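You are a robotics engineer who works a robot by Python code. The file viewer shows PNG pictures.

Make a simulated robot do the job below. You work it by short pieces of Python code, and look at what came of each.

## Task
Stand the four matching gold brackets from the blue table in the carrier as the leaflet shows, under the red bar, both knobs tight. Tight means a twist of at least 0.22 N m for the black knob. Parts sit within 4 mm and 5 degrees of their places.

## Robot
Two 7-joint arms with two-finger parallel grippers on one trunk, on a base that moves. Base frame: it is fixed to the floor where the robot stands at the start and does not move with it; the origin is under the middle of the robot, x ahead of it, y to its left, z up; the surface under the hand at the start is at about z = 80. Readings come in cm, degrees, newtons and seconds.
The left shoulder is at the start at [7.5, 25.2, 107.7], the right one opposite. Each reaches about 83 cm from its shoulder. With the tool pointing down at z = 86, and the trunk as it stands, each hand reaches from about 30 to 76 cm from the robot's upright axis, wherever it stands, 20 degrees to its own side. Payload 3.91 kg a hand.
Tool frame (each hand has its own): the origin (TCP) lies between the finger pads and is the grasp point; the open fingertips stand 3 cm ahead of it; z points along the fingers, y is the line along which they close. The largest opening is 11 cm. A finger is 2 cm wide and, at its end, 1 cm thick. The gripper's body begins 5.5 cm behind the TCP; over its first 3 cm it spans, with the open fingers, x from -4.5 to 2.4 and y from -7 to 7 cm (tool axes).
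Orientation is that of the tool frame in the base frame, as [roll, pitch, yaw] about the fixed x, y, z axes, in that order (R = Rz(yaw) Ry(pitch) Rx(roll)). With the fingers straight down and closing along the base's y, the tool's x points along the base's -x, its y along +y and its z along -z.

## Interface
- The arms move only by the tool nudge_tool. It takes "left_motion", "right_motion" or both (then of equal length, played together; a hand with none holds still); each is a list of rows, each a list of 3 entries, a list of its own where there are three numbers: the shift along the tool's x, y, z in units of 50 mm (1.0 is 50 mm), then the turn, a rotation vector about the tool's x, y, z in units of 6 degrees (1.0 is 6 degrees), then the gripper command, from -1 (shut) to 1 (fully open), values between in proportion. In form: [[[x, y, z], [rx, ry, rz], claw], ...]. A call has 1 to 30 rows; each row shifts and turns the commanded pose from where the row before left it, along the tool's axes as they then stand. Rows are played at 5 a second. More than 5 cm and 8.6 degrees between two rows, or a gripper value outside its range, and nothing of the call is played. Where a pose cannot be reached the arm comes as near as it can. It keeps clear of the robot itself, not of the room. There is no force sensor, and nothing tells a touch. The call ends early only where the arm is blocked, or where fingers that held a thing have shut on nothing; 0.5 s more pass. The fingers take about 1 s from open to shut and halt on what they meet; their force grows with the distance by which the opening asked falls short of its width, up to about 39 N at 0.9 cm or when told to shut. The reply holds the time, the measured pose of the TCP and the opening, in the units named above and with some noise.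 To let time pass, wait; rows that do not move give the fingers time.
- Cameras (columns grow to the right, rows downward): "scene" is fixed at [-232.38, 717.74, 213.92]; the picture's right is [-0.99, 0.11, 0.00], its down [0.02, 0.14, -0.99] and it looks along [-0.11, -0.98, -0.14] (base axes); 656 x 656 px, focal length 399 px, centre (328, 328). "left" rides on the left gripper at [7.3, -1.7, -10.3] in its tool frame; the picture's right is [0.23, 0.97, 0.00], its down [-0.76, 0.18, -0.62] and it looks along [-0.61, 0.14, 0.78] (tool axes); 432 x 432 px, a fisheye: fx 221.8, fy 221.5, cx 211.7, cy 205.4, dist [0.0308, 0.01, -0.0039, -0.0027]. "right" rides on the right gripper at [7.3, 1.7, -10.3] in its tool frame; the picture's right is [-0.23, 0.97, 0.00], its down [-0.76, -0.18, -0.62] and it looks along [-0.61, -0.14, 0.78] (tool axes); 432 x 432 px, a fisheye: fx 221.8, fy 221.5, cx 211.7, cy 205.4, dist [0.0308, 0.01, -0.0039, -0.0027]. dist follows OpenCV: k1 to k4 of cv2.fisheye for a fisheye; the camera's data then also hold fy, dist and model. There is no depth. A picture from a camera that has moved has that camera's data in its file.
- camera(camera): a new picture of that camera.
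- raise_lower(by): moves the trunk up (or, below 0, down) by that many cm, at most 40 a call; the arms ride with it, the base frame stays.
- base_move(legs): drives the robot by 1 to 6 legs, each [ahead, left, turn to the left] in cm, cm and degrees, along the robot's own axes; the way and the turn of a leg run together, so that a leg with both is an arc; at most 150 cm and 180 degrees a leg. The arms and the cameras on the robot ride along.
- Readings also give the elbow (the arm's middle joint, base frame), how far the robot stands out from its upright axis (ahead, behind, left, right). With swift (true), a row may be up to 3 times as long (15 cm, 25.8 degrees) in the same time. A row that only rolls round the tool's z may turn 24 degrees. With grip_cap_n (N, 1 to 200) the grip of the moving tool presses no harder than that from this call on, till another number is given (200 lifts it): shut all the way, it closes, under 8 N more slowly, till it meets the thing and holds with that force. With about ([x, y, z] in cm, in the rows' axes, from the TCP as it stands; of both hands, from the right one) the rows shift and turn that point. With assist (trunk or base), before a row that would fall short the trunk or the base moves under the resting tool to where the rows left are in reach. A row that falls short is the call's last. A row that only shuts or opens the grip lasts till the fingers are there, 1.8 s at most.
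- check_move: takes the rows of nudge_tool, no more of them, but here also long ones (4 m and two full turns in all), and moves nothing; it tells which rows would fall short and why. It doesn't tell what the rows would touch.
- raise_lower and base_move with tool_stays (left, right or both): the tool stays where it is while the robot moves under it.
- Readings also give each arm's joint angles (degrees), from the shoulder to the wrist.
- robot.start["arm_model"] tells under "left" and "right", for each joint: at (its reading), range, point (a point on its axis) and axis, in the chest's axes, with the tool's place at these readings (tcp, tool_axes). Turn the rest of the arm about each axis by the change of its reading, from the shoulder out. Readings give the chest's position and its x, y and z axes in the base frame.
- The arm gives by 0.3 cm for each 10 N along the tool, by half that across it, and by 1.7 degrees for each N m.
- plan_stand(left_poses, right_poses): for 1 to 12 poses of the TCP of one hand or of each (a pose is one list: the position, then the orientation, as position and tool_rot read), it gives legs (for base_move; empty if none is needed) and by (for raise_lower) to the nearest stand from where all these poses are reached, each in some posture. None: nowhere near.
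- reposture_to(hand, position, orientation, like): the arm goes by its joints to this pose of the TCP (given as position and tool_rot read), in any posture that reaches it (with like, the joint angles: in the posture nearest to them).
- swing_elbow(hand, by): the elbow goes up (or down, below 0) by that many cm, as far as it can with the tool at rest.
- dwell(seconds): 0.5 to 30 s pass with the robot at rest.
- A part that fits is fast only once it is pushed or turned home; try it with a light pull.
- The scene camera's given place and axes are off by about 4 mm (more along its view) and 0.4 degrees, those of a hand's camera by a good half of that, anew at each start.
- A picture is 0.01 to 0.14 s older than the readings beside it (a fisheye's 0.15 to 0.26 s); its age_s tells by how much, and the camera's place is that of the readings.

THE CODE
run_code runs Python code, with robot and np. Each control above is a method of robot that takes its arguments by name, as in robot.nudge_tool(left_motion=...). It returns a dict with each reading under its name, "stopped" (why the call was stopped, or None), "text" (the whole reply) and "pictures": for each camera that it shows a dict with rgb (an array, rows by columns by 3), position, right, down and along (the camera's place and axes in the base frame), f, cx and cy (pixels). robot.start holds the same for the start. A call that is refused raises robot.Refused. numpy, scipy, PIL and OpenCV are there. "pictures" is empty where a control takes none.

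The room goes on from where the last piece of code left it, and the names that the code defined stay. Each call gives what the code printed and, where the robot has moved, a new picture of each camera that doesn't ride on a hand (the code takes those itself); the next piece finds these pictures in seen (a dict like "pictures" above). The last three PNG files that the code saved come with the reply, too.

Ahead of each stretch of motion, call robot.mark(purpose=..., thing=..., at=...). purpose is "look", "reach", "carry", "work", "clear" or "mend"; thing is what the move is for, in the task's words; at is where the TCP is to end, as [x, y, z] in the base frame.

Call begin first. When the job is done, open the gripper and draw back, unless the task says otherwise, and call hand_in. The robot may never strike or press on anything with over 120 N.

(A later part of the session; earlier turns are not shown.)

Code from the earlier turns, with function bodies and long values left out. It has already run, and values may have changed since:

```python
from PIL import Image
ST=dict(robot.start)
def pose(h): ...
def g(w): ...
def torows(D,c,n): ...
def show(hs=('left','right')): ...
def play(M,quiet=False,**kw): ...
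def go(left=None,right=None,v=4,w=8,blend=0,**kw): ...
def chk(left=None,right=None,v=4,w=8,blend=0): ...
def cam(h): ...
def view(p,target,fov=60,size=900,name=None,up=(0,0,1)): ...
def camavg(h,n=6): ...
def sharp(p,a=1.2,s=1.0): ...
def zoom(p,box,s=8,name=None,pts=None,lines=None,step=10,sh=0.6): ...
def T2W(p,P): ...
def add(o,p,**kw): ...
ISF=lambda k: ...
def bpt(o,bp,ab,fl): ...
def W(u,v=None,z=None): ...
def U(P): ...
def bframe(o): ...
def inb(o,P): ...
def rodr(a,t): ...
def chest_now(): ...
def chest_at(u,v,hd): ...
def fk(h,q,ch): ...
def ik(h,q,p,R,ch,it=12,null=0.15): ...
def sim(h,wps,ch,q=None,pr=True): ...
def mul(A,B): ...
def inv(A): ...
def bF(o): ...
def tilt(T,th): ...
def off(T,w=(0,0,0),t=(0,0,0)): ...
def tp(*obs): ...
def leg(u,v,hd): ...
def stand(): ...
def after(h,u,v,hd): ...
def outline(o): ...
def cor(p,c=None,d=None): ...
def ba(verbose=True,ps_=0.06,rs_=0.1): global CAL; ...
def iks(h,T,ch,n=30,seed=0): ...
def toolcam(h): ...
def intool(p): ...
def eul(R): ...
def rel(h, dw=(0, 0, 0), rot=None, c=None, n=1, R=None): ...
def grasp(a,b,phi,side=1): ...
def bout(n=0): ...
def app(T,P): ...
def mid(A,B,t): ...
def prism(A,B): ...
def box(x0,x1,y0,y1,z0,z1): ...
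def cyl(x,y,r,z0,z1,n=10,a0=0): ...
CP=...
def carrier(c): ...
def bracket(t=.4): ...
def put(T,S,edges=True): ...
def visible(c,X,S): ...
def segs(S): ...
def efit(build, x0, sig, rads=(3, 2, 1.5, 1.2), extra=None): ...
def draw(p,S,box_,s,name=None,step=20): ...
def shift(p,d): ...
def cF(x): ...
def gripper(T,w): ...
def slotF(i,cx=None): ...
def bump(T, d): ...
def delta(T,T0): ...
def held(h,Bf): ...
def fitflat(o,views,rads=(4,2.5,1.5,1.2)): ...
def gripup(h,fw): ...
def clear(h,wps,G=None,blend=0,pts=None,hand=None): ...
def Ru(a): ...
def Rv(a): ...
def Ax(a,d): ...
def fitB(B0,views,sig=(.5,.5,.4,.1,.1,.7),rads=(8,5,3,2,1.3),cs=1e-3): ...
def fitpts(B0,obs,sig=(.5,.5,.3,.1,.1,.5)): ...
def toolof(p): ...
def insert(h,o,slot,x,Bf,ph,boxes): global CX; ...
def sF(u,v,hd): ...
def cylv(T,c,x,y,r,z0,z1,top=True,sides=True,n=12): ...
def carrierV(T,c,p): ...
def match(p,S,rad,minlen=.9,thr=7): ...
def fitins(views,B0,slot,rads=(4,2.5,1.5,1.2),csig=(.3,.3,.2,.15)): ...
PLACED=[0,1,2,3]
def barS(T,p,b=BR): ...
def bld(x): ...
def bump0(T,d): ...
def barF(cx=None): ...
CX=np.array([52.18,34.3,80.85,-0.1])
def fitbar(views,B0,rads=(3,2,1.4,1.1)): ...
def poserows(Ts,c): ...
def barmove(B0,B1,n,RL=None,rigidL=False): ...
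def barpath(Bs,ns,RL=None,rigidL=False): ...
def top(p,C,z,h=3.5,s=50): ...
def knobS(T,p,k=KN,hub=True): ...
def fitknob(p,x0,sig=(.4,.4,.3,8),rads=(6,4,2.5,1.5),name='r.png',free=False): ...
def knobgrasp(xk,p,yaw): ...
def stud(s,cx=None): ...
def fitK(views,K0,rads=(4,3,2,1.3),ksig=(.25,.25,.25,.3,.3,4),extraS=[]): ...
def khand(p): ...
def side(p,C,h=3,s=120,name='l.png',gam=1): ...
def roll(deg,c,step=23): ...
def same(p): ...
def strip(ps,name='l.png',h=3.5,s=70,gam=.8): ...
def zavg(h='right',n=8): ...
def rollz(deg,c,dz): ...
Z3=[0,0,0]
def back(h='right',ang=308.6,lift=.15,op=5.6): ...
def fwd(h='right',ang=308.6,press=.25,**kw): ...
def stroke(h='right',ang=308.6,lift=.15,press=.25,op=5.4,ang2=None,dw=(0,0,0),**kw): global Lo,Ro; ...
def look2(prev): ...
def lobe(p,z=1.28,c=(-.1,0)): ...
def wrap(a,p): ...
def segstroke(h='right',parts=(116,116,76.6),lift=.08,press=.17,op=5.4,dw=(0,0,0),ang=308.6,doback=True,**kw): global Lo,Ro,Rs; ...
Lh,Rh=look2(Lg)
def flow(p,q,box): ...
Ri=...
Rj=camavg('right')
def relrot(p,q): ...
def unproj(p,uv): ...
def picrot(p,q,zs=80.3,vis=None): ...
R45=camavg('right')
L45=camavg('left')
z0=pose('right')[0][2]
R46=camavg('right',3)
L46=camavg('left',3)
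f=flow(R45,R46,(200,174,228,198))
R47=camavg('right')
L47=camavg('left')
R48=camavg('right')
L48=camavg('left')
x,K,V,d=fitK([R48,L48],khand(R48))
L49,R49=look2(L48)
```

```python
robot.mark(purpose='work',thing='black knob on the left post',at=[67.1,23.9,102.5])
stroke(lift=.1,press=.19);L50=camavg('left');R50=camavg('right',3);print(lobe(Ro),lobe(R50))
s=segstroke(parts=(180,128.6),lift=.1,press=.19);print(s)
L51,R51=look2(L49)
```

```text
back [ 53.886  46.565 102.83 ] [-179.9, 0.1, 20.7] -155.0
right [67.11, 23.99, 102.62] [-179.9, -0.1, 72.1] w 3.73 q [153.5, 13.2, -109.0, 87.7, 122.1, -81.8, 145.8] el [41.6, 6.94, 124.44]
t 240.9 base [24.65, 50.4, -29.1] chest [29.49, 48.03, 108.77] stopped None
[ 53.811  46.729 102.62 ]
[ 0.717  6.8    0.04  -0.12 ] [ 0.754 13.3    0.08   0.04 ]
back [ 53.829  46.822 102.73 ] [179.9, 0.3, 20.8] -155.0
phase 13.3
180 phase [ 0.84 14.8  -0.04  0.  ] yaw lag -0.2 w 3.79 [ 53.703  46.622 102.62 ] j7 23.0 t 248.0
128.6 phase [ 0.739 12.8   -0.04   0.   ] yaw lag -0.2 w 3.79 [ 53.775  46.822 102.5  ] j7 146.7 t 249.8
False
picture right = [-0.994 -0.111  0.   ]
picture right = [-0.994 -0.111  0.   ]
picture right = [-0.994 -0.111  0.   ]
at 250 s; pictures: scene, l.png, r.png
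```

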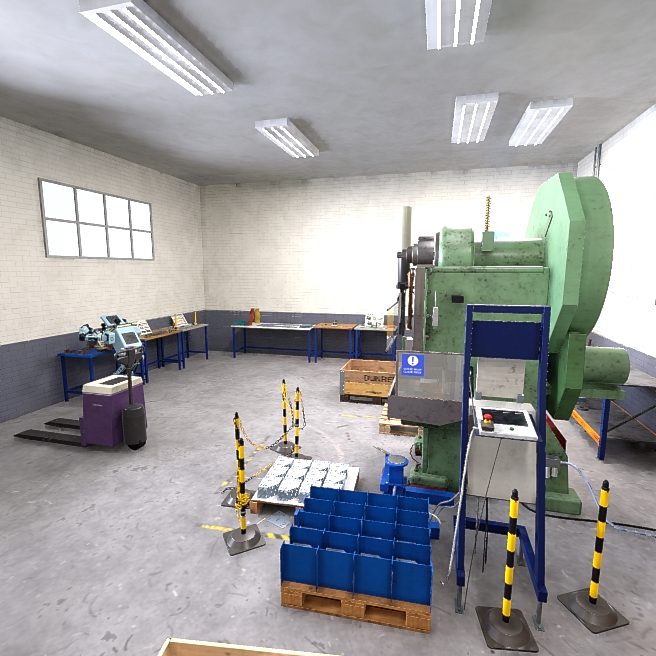

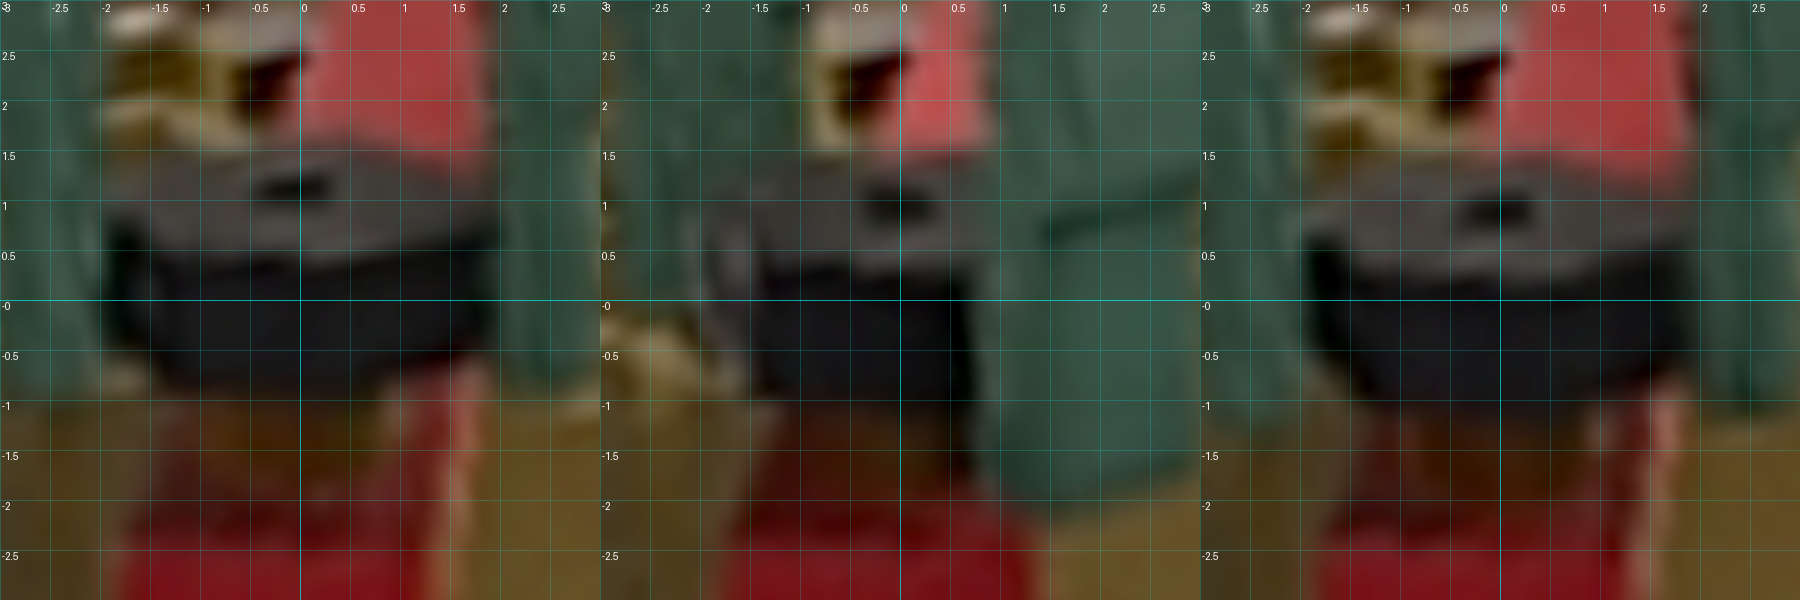

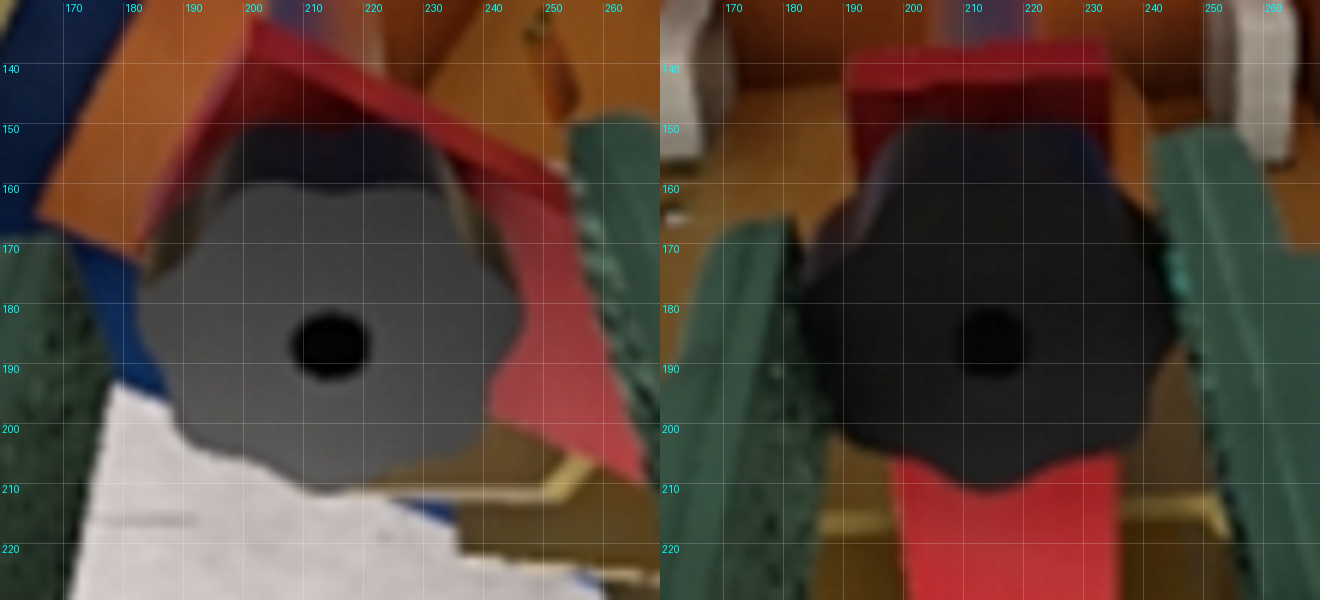

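```python
robot.mark(purpose='work',thing='black knob on the left post',at=[67.1,23.9,102.4])
s=segstroke(parts=(118,66,66,58.6),lift=.08,press=.16);print(s)
L52,R52=look2(L51)
```

```text
back [ 53.833  46.673 102.64 ] [179.9, 0.2, 20.7] -154.7
phase 14.3
118 phase [ 0.781 13.8    0.08   0.   ] yaw lag 0.0 w 3.66 [ 53.94   46.618 102.59 ] j7 -37.8 t 256.6
66 phase [ 0.844 14.8    0.04   0.   ] yaw lag -0.4 w 3.66 [ 53.879  46.637 102.57 ] j7 27.2 t 257.9
66 phase [ 0.702 -2.7    0.2   -0.04 ] yaw lag 0.5 w 3.81 [ 54.017  46.724 102.45 ] j7 90.4 t 259.4
True
picture right = [-0.994 -0.111  0.   ]
picture right = [-0.994 -0.111  0.   ]
picture right = [-0.994 -0.111  0.   ]
at 259 s; pictures: scene, l.png, r.png
```

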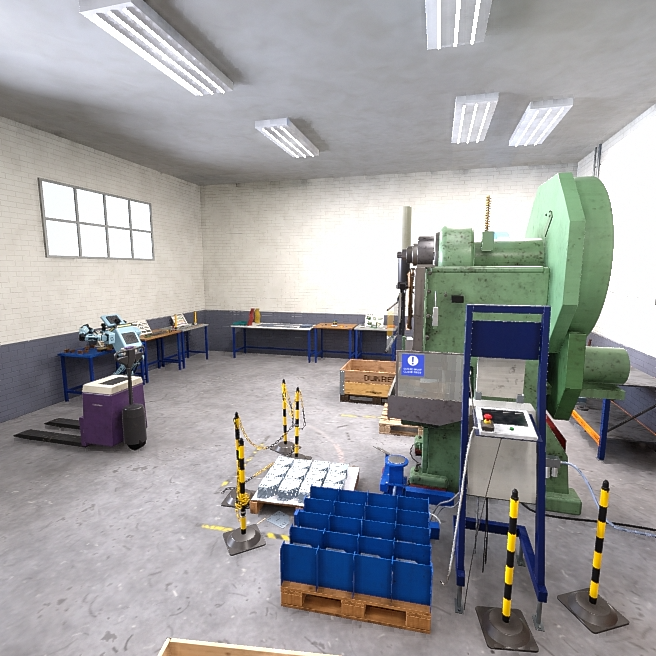

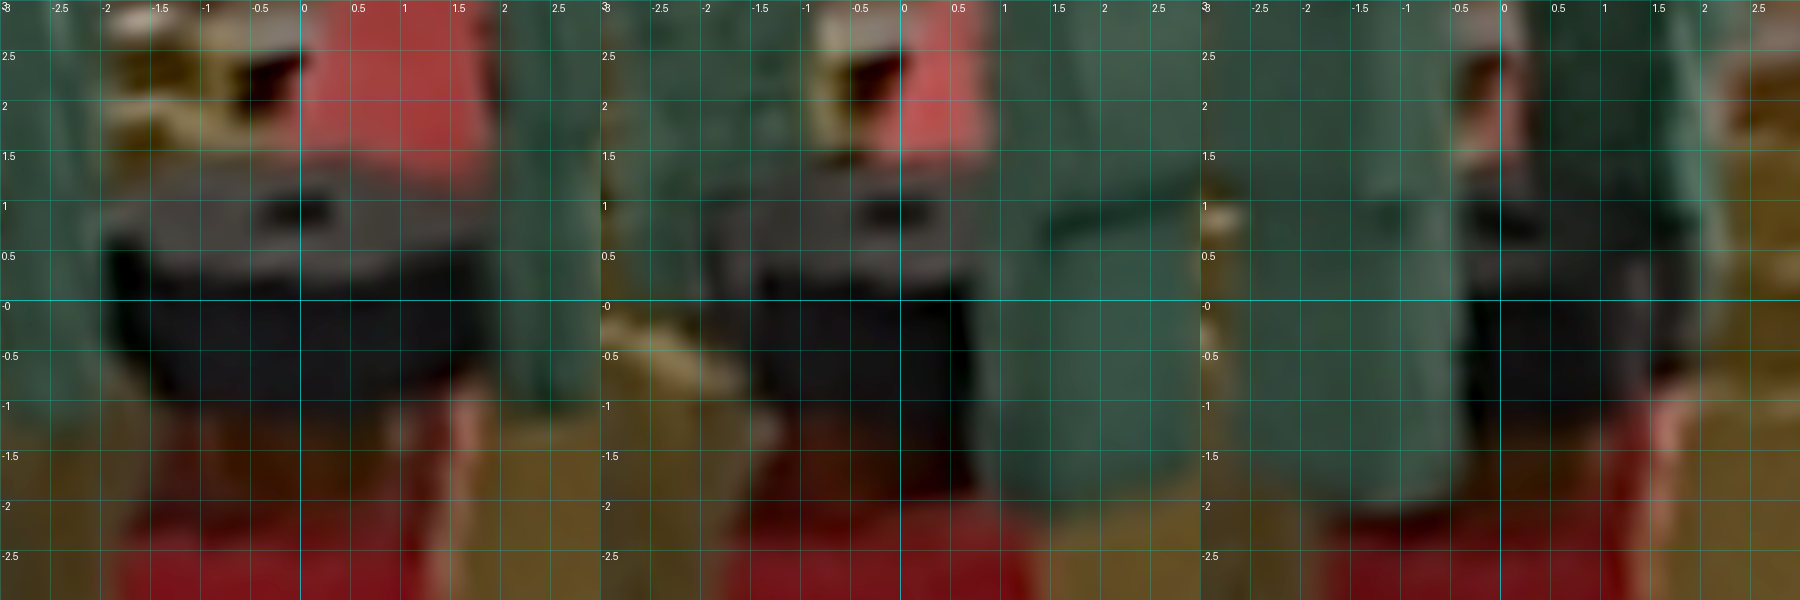

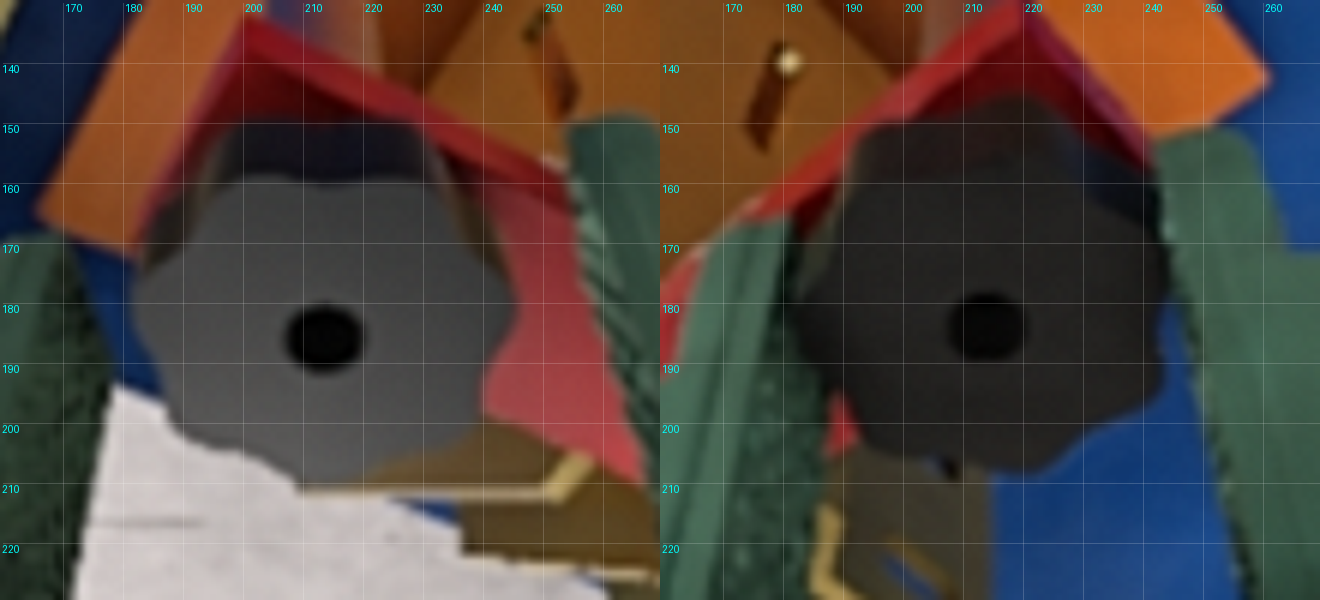

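```python
y0=ST['right_tool_rot'][2]
play({'right_motion':[[Z3,Z3,-1]]+[[Z3,[0,0,5/6],-1]]*4},grip_cap_n=28)
L53=camavg('left');R53=camavg('right');l1,l2=lobe(R52),lobe(R53);slip=-wrap(l2[1]-l1[1],360/7);print(l1,l2,'slip',slip,'lag',ST['right_tool_rot'][2]-(y0-20))
if slip>6:
    robot.mark(purpose='clear',thing='black knob on the left post',at=ST['right_position'])
    qa=np.array(ST['right_joint angles']);play({'right_motion':[[Z3,Z3,g(6.5)]]})
    L54=camavg('left');R54=camavg('right');print('readings',relrot(R53,R54),np.array(ST['right_joint angles'])-qa,lobe(R54));print(picrot(R53,R54))
    Image.fromarray(np.hstack([np.array(zoom(q,(160,130,270,230),6)) for q in (R53,R54)])).save('r.png');strip([L51,L53,L54],h=3,s=100)
```

```text
right [67.18, 23.96, 102.34] [-179.9, 0.1, 111.0] w 3.64 q [148.4, 14.4, -102.5, 87.8, 116.3, -86.4, 109.7] el [41.97, 5.84, 122.02]
t 261.3 base [24.65, 50.4, -29.1] chest [29.37, 47.87, 108.62] stopped None
[ 0.698 -3.2    0.2   -0.04 ] [  0.727 -21.7     0.04    0.   ] slip 18.5 lag -0.19999999999998863
right [67.18, 23.78, 102.43] [-179.9, 0.1, 110.4] w 6.57 q [148.5, 14.5, -102.6, 87.9, 116.3, -86.3, 110.1] el [42.14, 6.32, 122.0]
t 261.9 base [24.65, 50.4, -29.1] chest [29.37, 47.86, 108.63] stopped None
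readings [0.083 0.005 0.537] [ 0.1  0.1 -0.1  0.1  0.   0.1  0.4] [  0.784 -22.2     0.16    0.04 ]
(array([-0.075, -0.067,  0.426, -0.027, -0.116,  0.008]), 62, np.int64(15), np.float64(0.1386440971134988))
picture right = [-0.994 -0.111  0.   ]
picture right = [-0.994 -0.111  0.   ]
picture right = [-0.994 -0.111  0.   ]
at 262 s; pictures: scene, r.png, l.png
```

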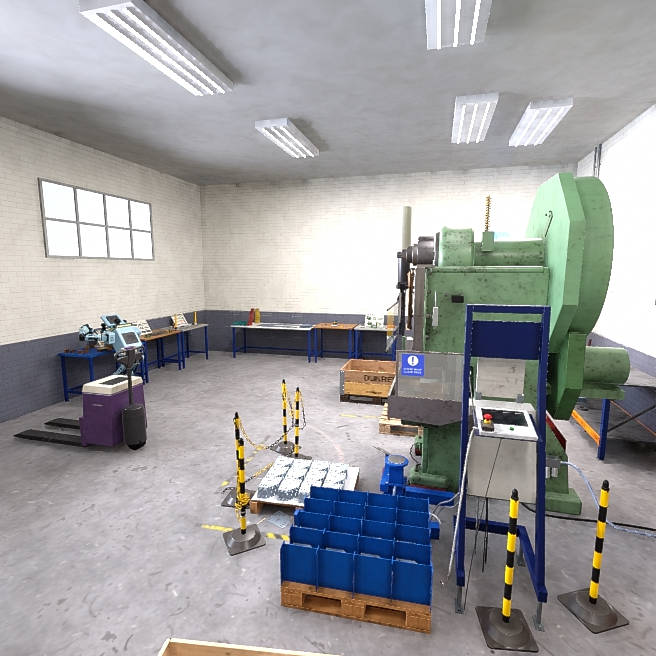

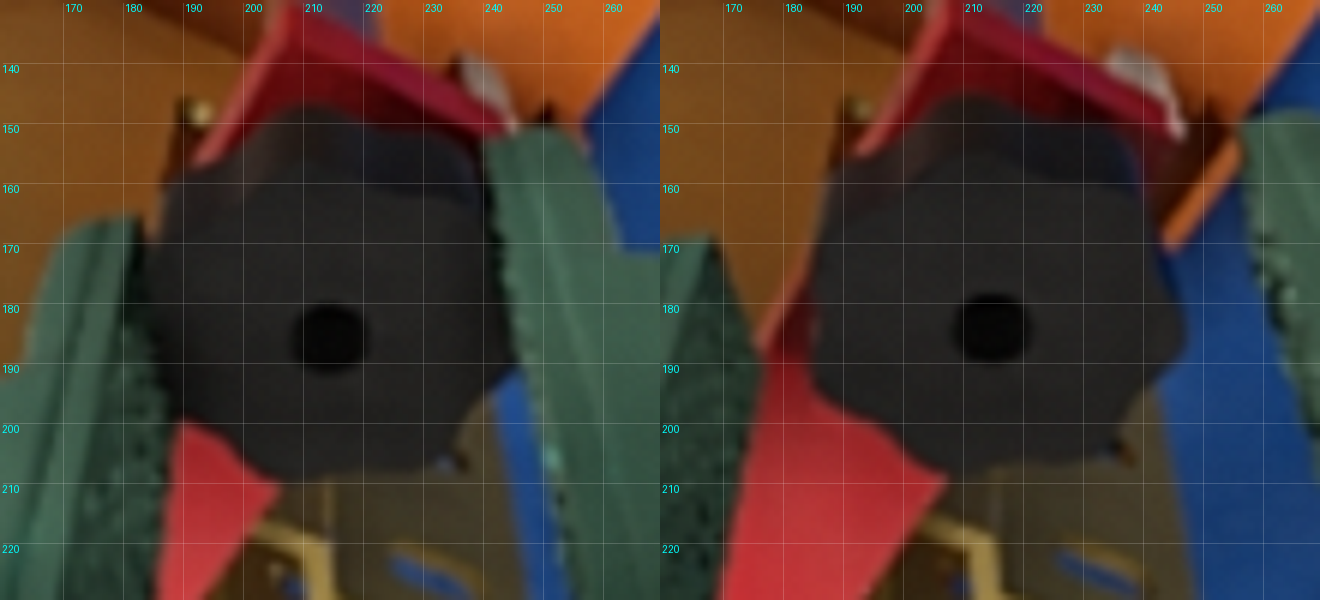

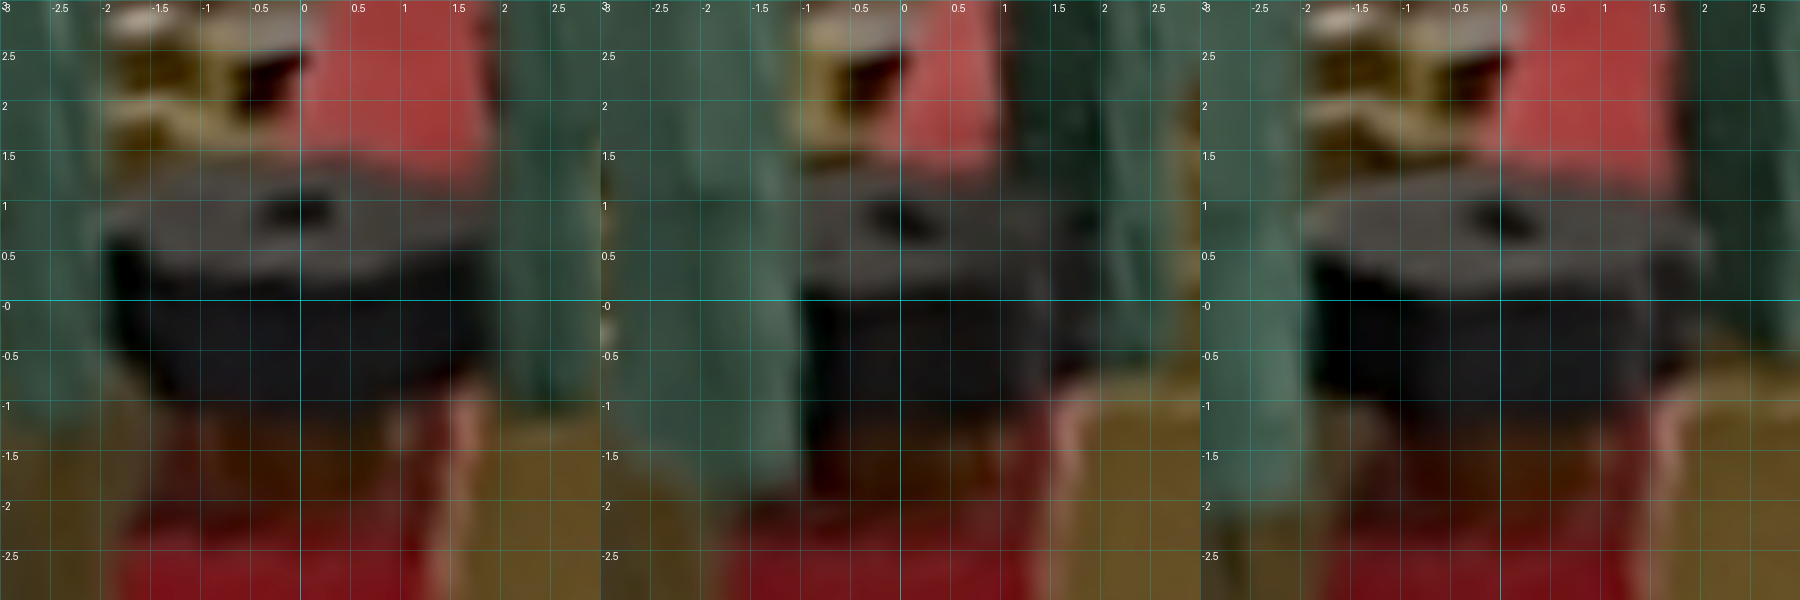

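```python
for nm,a,b,c,ang in (('right',Rh,Ri,Rj,12),('left',R52,R53,R54,20)):
    l1=relrot(a,c)[2]-ang;l2=relrot(b,c)[2];print(nm,'knob: lag at 20 N',round(l1,2),'->',round(l1/1.7,2),'N m; lag at end',round(l2,2),'->',round(l2/1.7,2),'N m')
print('free running steps (66 deg asked):',relrot(Rs[0],Rs[1]),relrot(Rs[1],Rs[2]),relrot(Rs[1],R54))
```

```text
right knob: lag at 20 N 0.76 -> 0.45 N m; lag at end 0.7 -> 0.41 N m
left knob: lag at 20 N 0.6 -> 0.36 N m; lag at end 0.54 -> 0.32 N m
free running steps (66 deg asked): [ 0.115 -0.049 66.286] [ 0.27   0.025 65.295] [ 0.267  0.036 85.9  ]
at 262 s; pictures: none, as the robot has not moved
```

```python
pR,RR=pose('right');wr=[(pR+[0,0,5],RR,g(8)),(pR+W(-8,-8,12),RR,1)]
chk(None,wr,blend=2)
robot.mark(purpose='clear',thing='carrier',at=wr[-1][0].tolist())
go(None,wr,blend=2,grip_cap_n=200)
R55=camavg('right');L55=camavg('left')
Image.fromarray(np.hstack([L55['rgb'],R55['rgb']])).resize((1728,864),Image.BICUBIC).save('r.png')
def bld(x):
    hands=[s for p in (R55,L55) for s in gripper(toolof(p),ST[p['hand']+'_grip_width'])];S=list(hands)
    for i in PLACED: S+=put(slotF(i,x),bracket(),True)
    Q=[shift(p,x[4+6*i:10+6*i]) for i,p in enumerate((R55,L55))]
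    return [(q,S+carrierV(cF(x),CP,q)+barS(barF(x),q)) for q in Q]
x,sd=efit(bld,np.r_[CX,np.zeros(12)],[.4,.4,.3,.3]+[.15,.15,.15,.3,.3,.3]*2,(5,3,2,1.3));print(x[:4]);V=bld(x)
draw(*V[0],(60,0,330,230),5,'m.png');draw(*V[1],(140,40,300,200),7,'l.png')
```

```text
every row is in reach
right [56.51, 19.1, 114.4] [-179.8, -0.1, 110.4] w 10.96 q [158.6, 30.4, -92.3, 98.7, 124.7, -101.2, 111.7] el [33.07, 0.72, 125.99]
t 263.7 base [24.65, 50.4, -29.1] chest [29.37, 47.86, 108.6] stopped None
n [1300, 856] cost/n 0.085
[52.428 34.366 80.979  0.002]
at 264 s; pictures: scene, r.png, m.png, l.png
```

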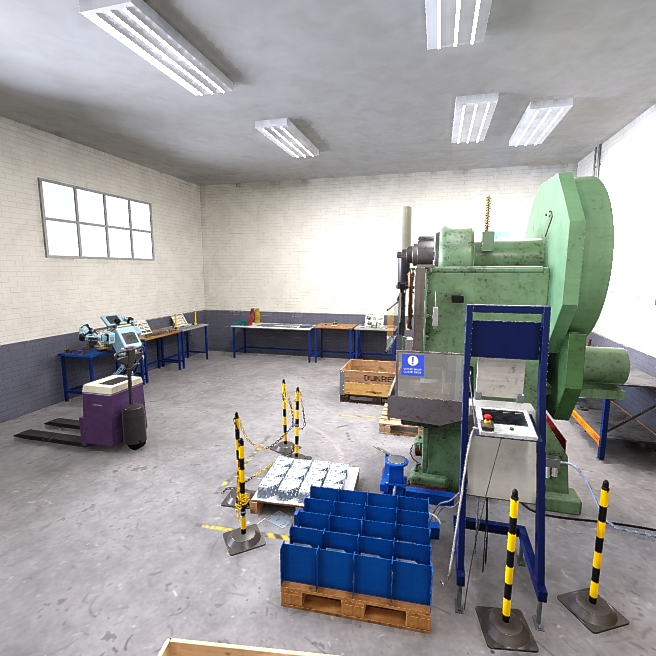

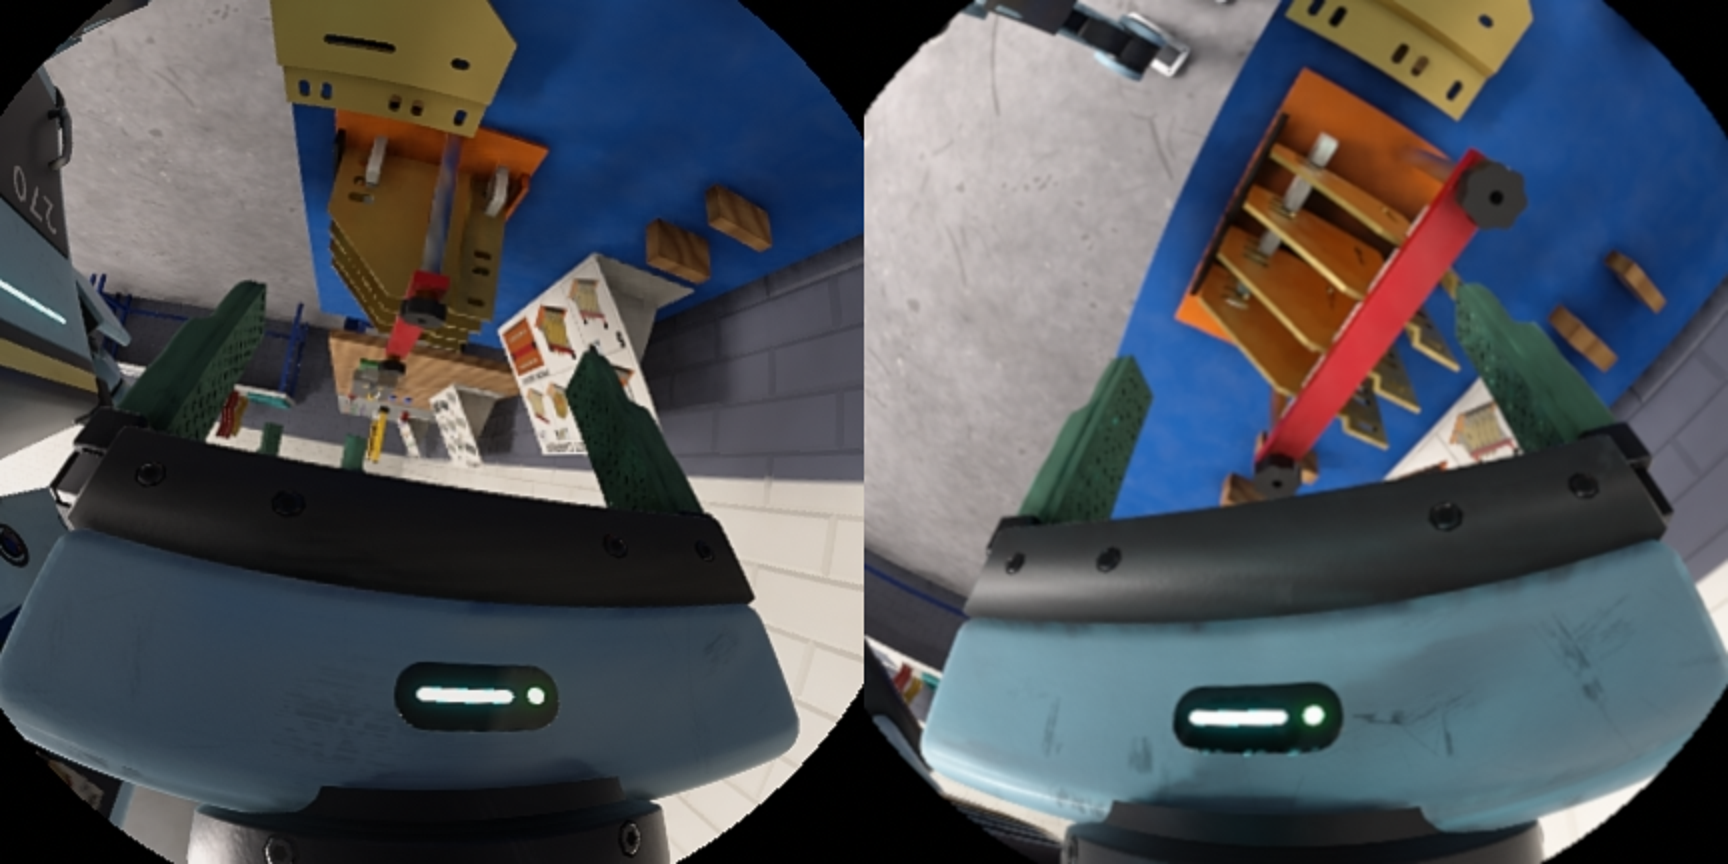

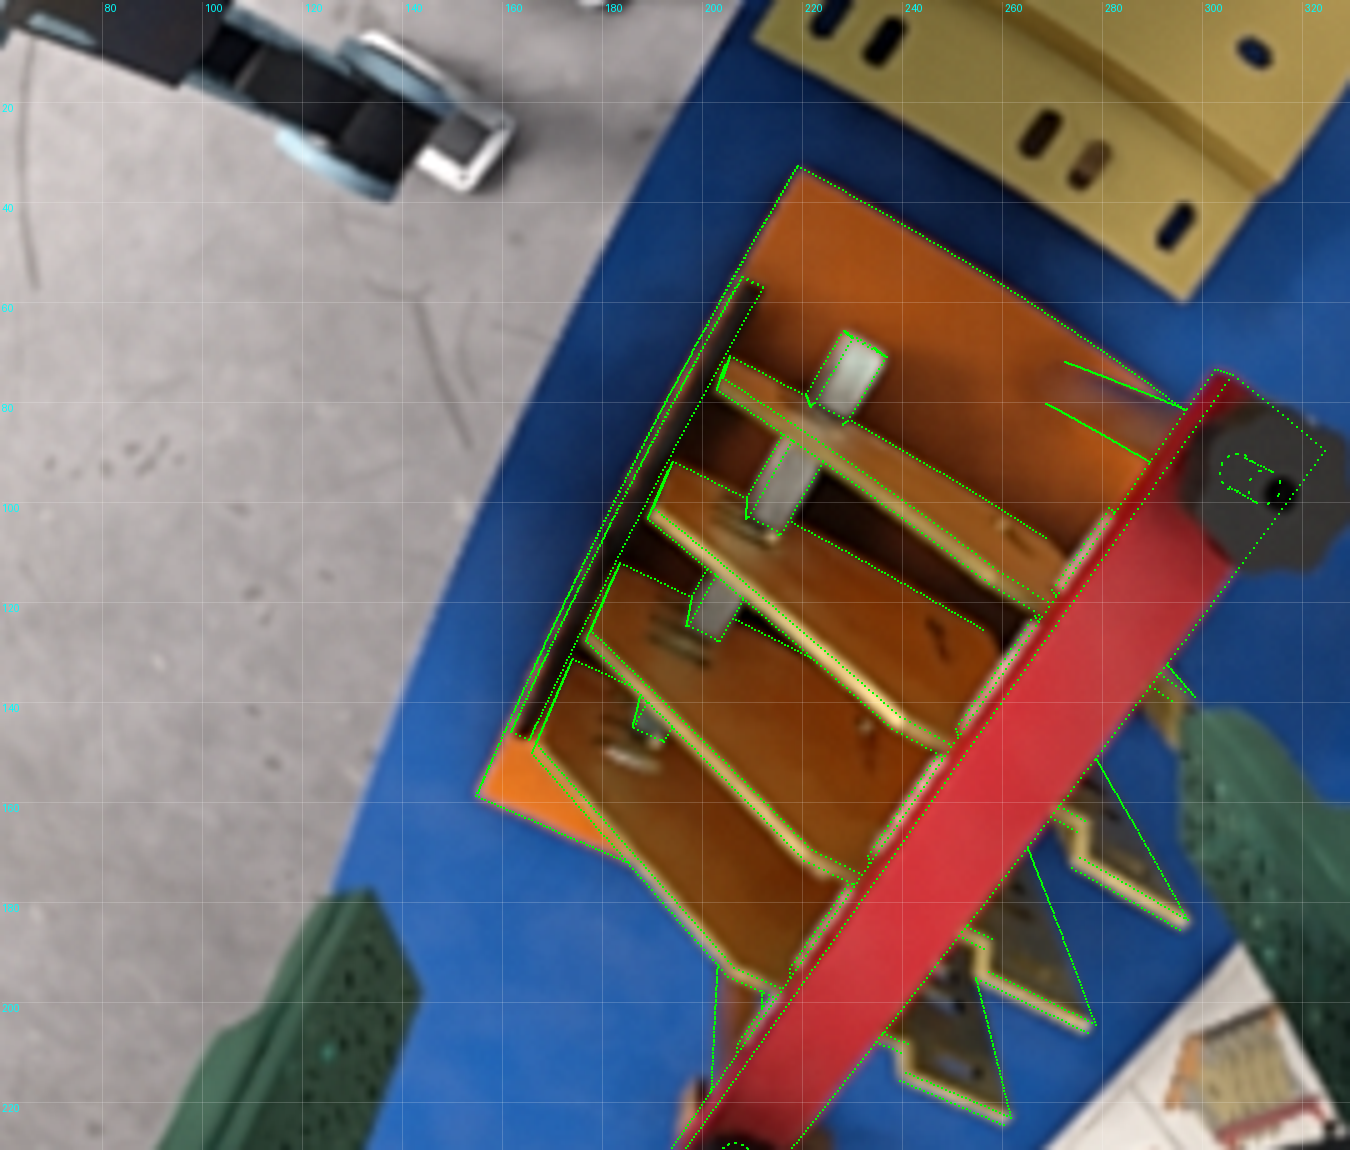

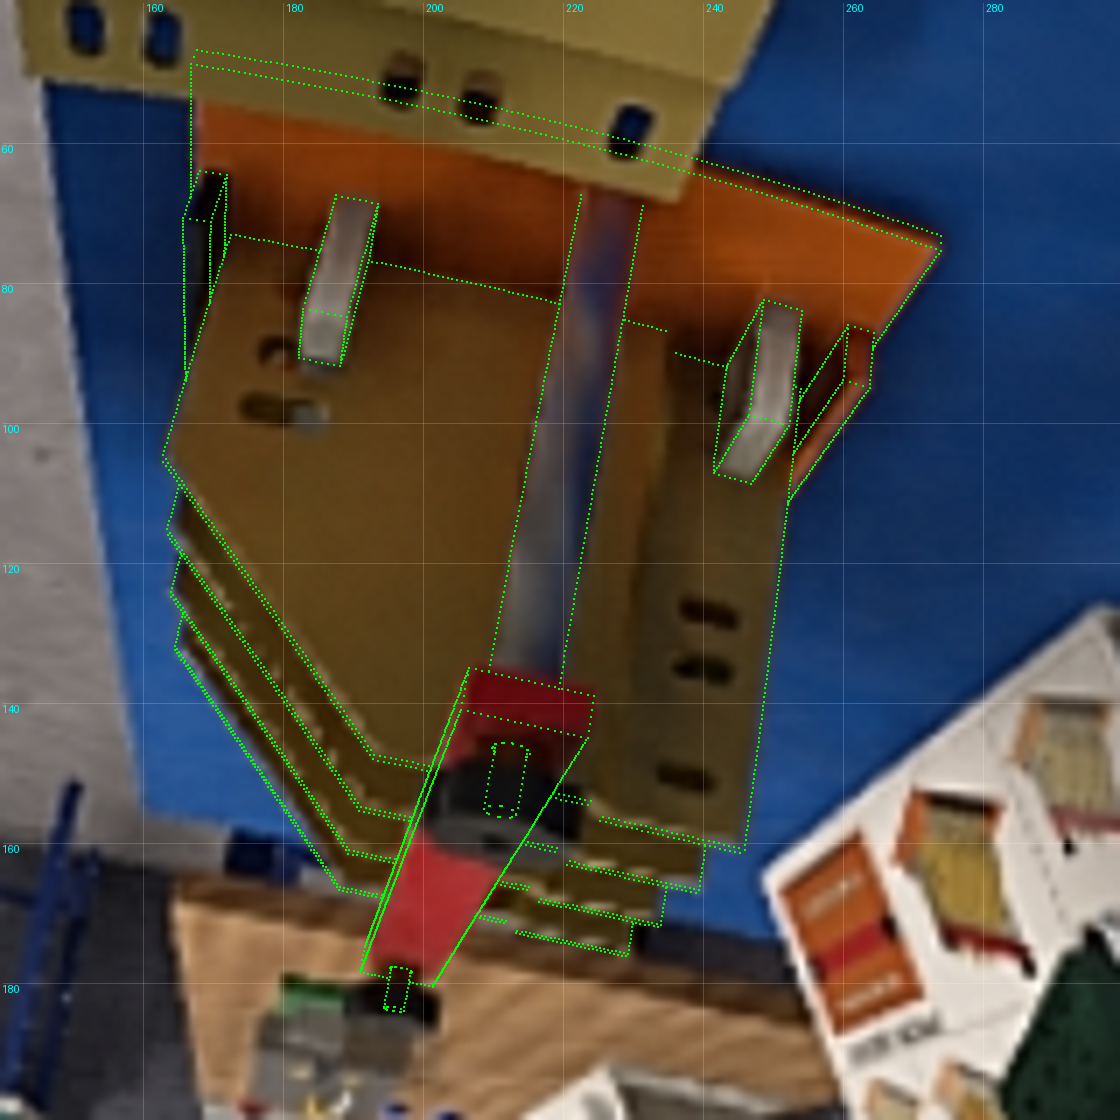

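```python
def head(p):
    ph=lobe(p)[1];d=U(toolof(p)[1].apply([np.cos(np.radians(180+ph)),np.sin(np.radians(180+ph)),0]));return np.degrees(np.arctan2(d[1],d[0]))%(360/7)
for s,p,nm in ((-1,Rj,'r.png'),(1,R54,'l.png')):
    h0=head(p);k=U(stud(s,x))+[0,0,.72];xk=fitknob(V[0][0],list(k)+[h0],sig=(.2,.2,.2,15),rads=(3,2,1.5),name=nm);print(s,'then',round(h0,1),'now',round(xk[3],1),'offset from seat',xk[:3]-k)
```

```text
n [27] cost/n 0.034
knob [ 53.93   21.849 101.398  29.277   2.02    1.79    0.4  ] [0.09  0.136 0.141 5.795]
-1 then 28.3 now 29.3 offset from seat [-0.012  0.005  0.   ]
n [68] cost/n 0.036
knob [ 53.998  46.92  101.239  24.969   2.02    1.79    0.4  ] [0.079 0.028 0.147 2.155]
1 then 25.4 now 25.0 offset from seat [ 0.057  0.032 -0.159]
at 264 s; pictures: r.png, l.png
```

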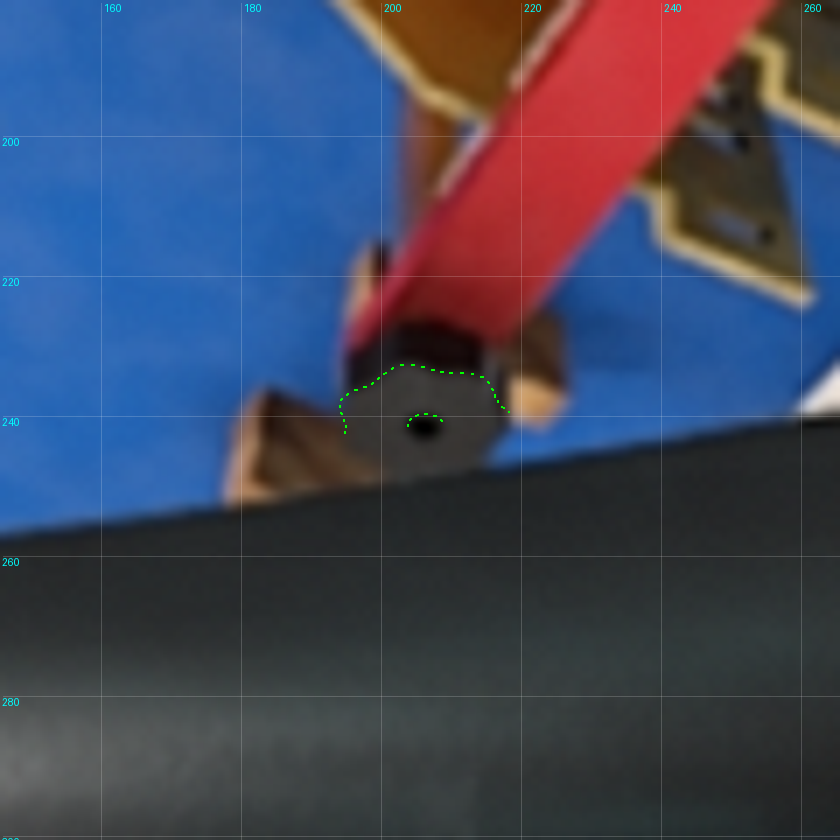

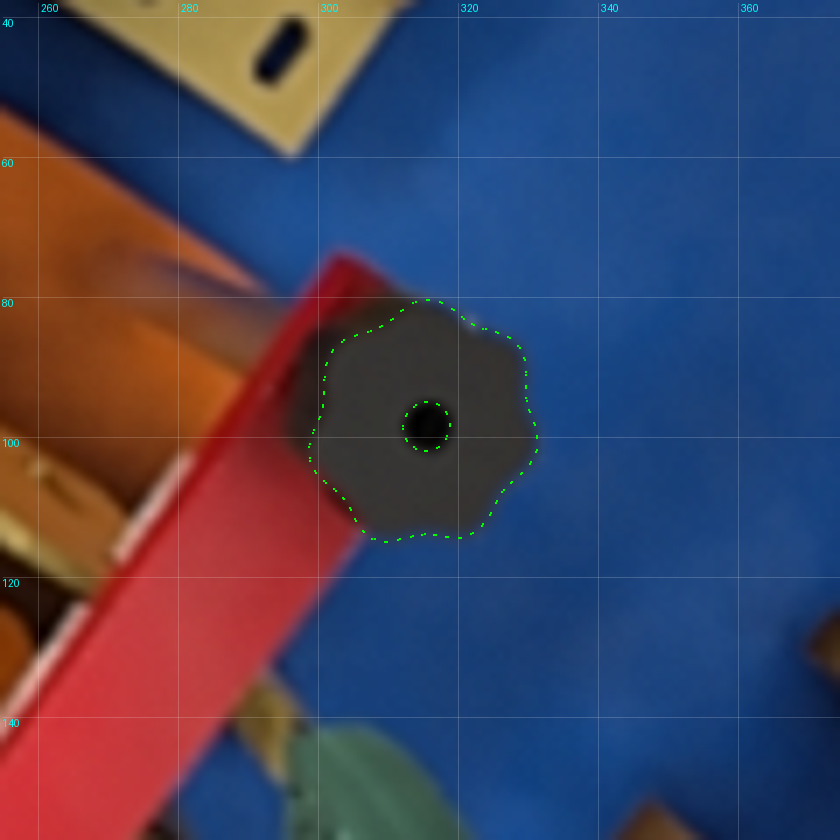

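Request:
hand_in()

```text
Handed in.
```

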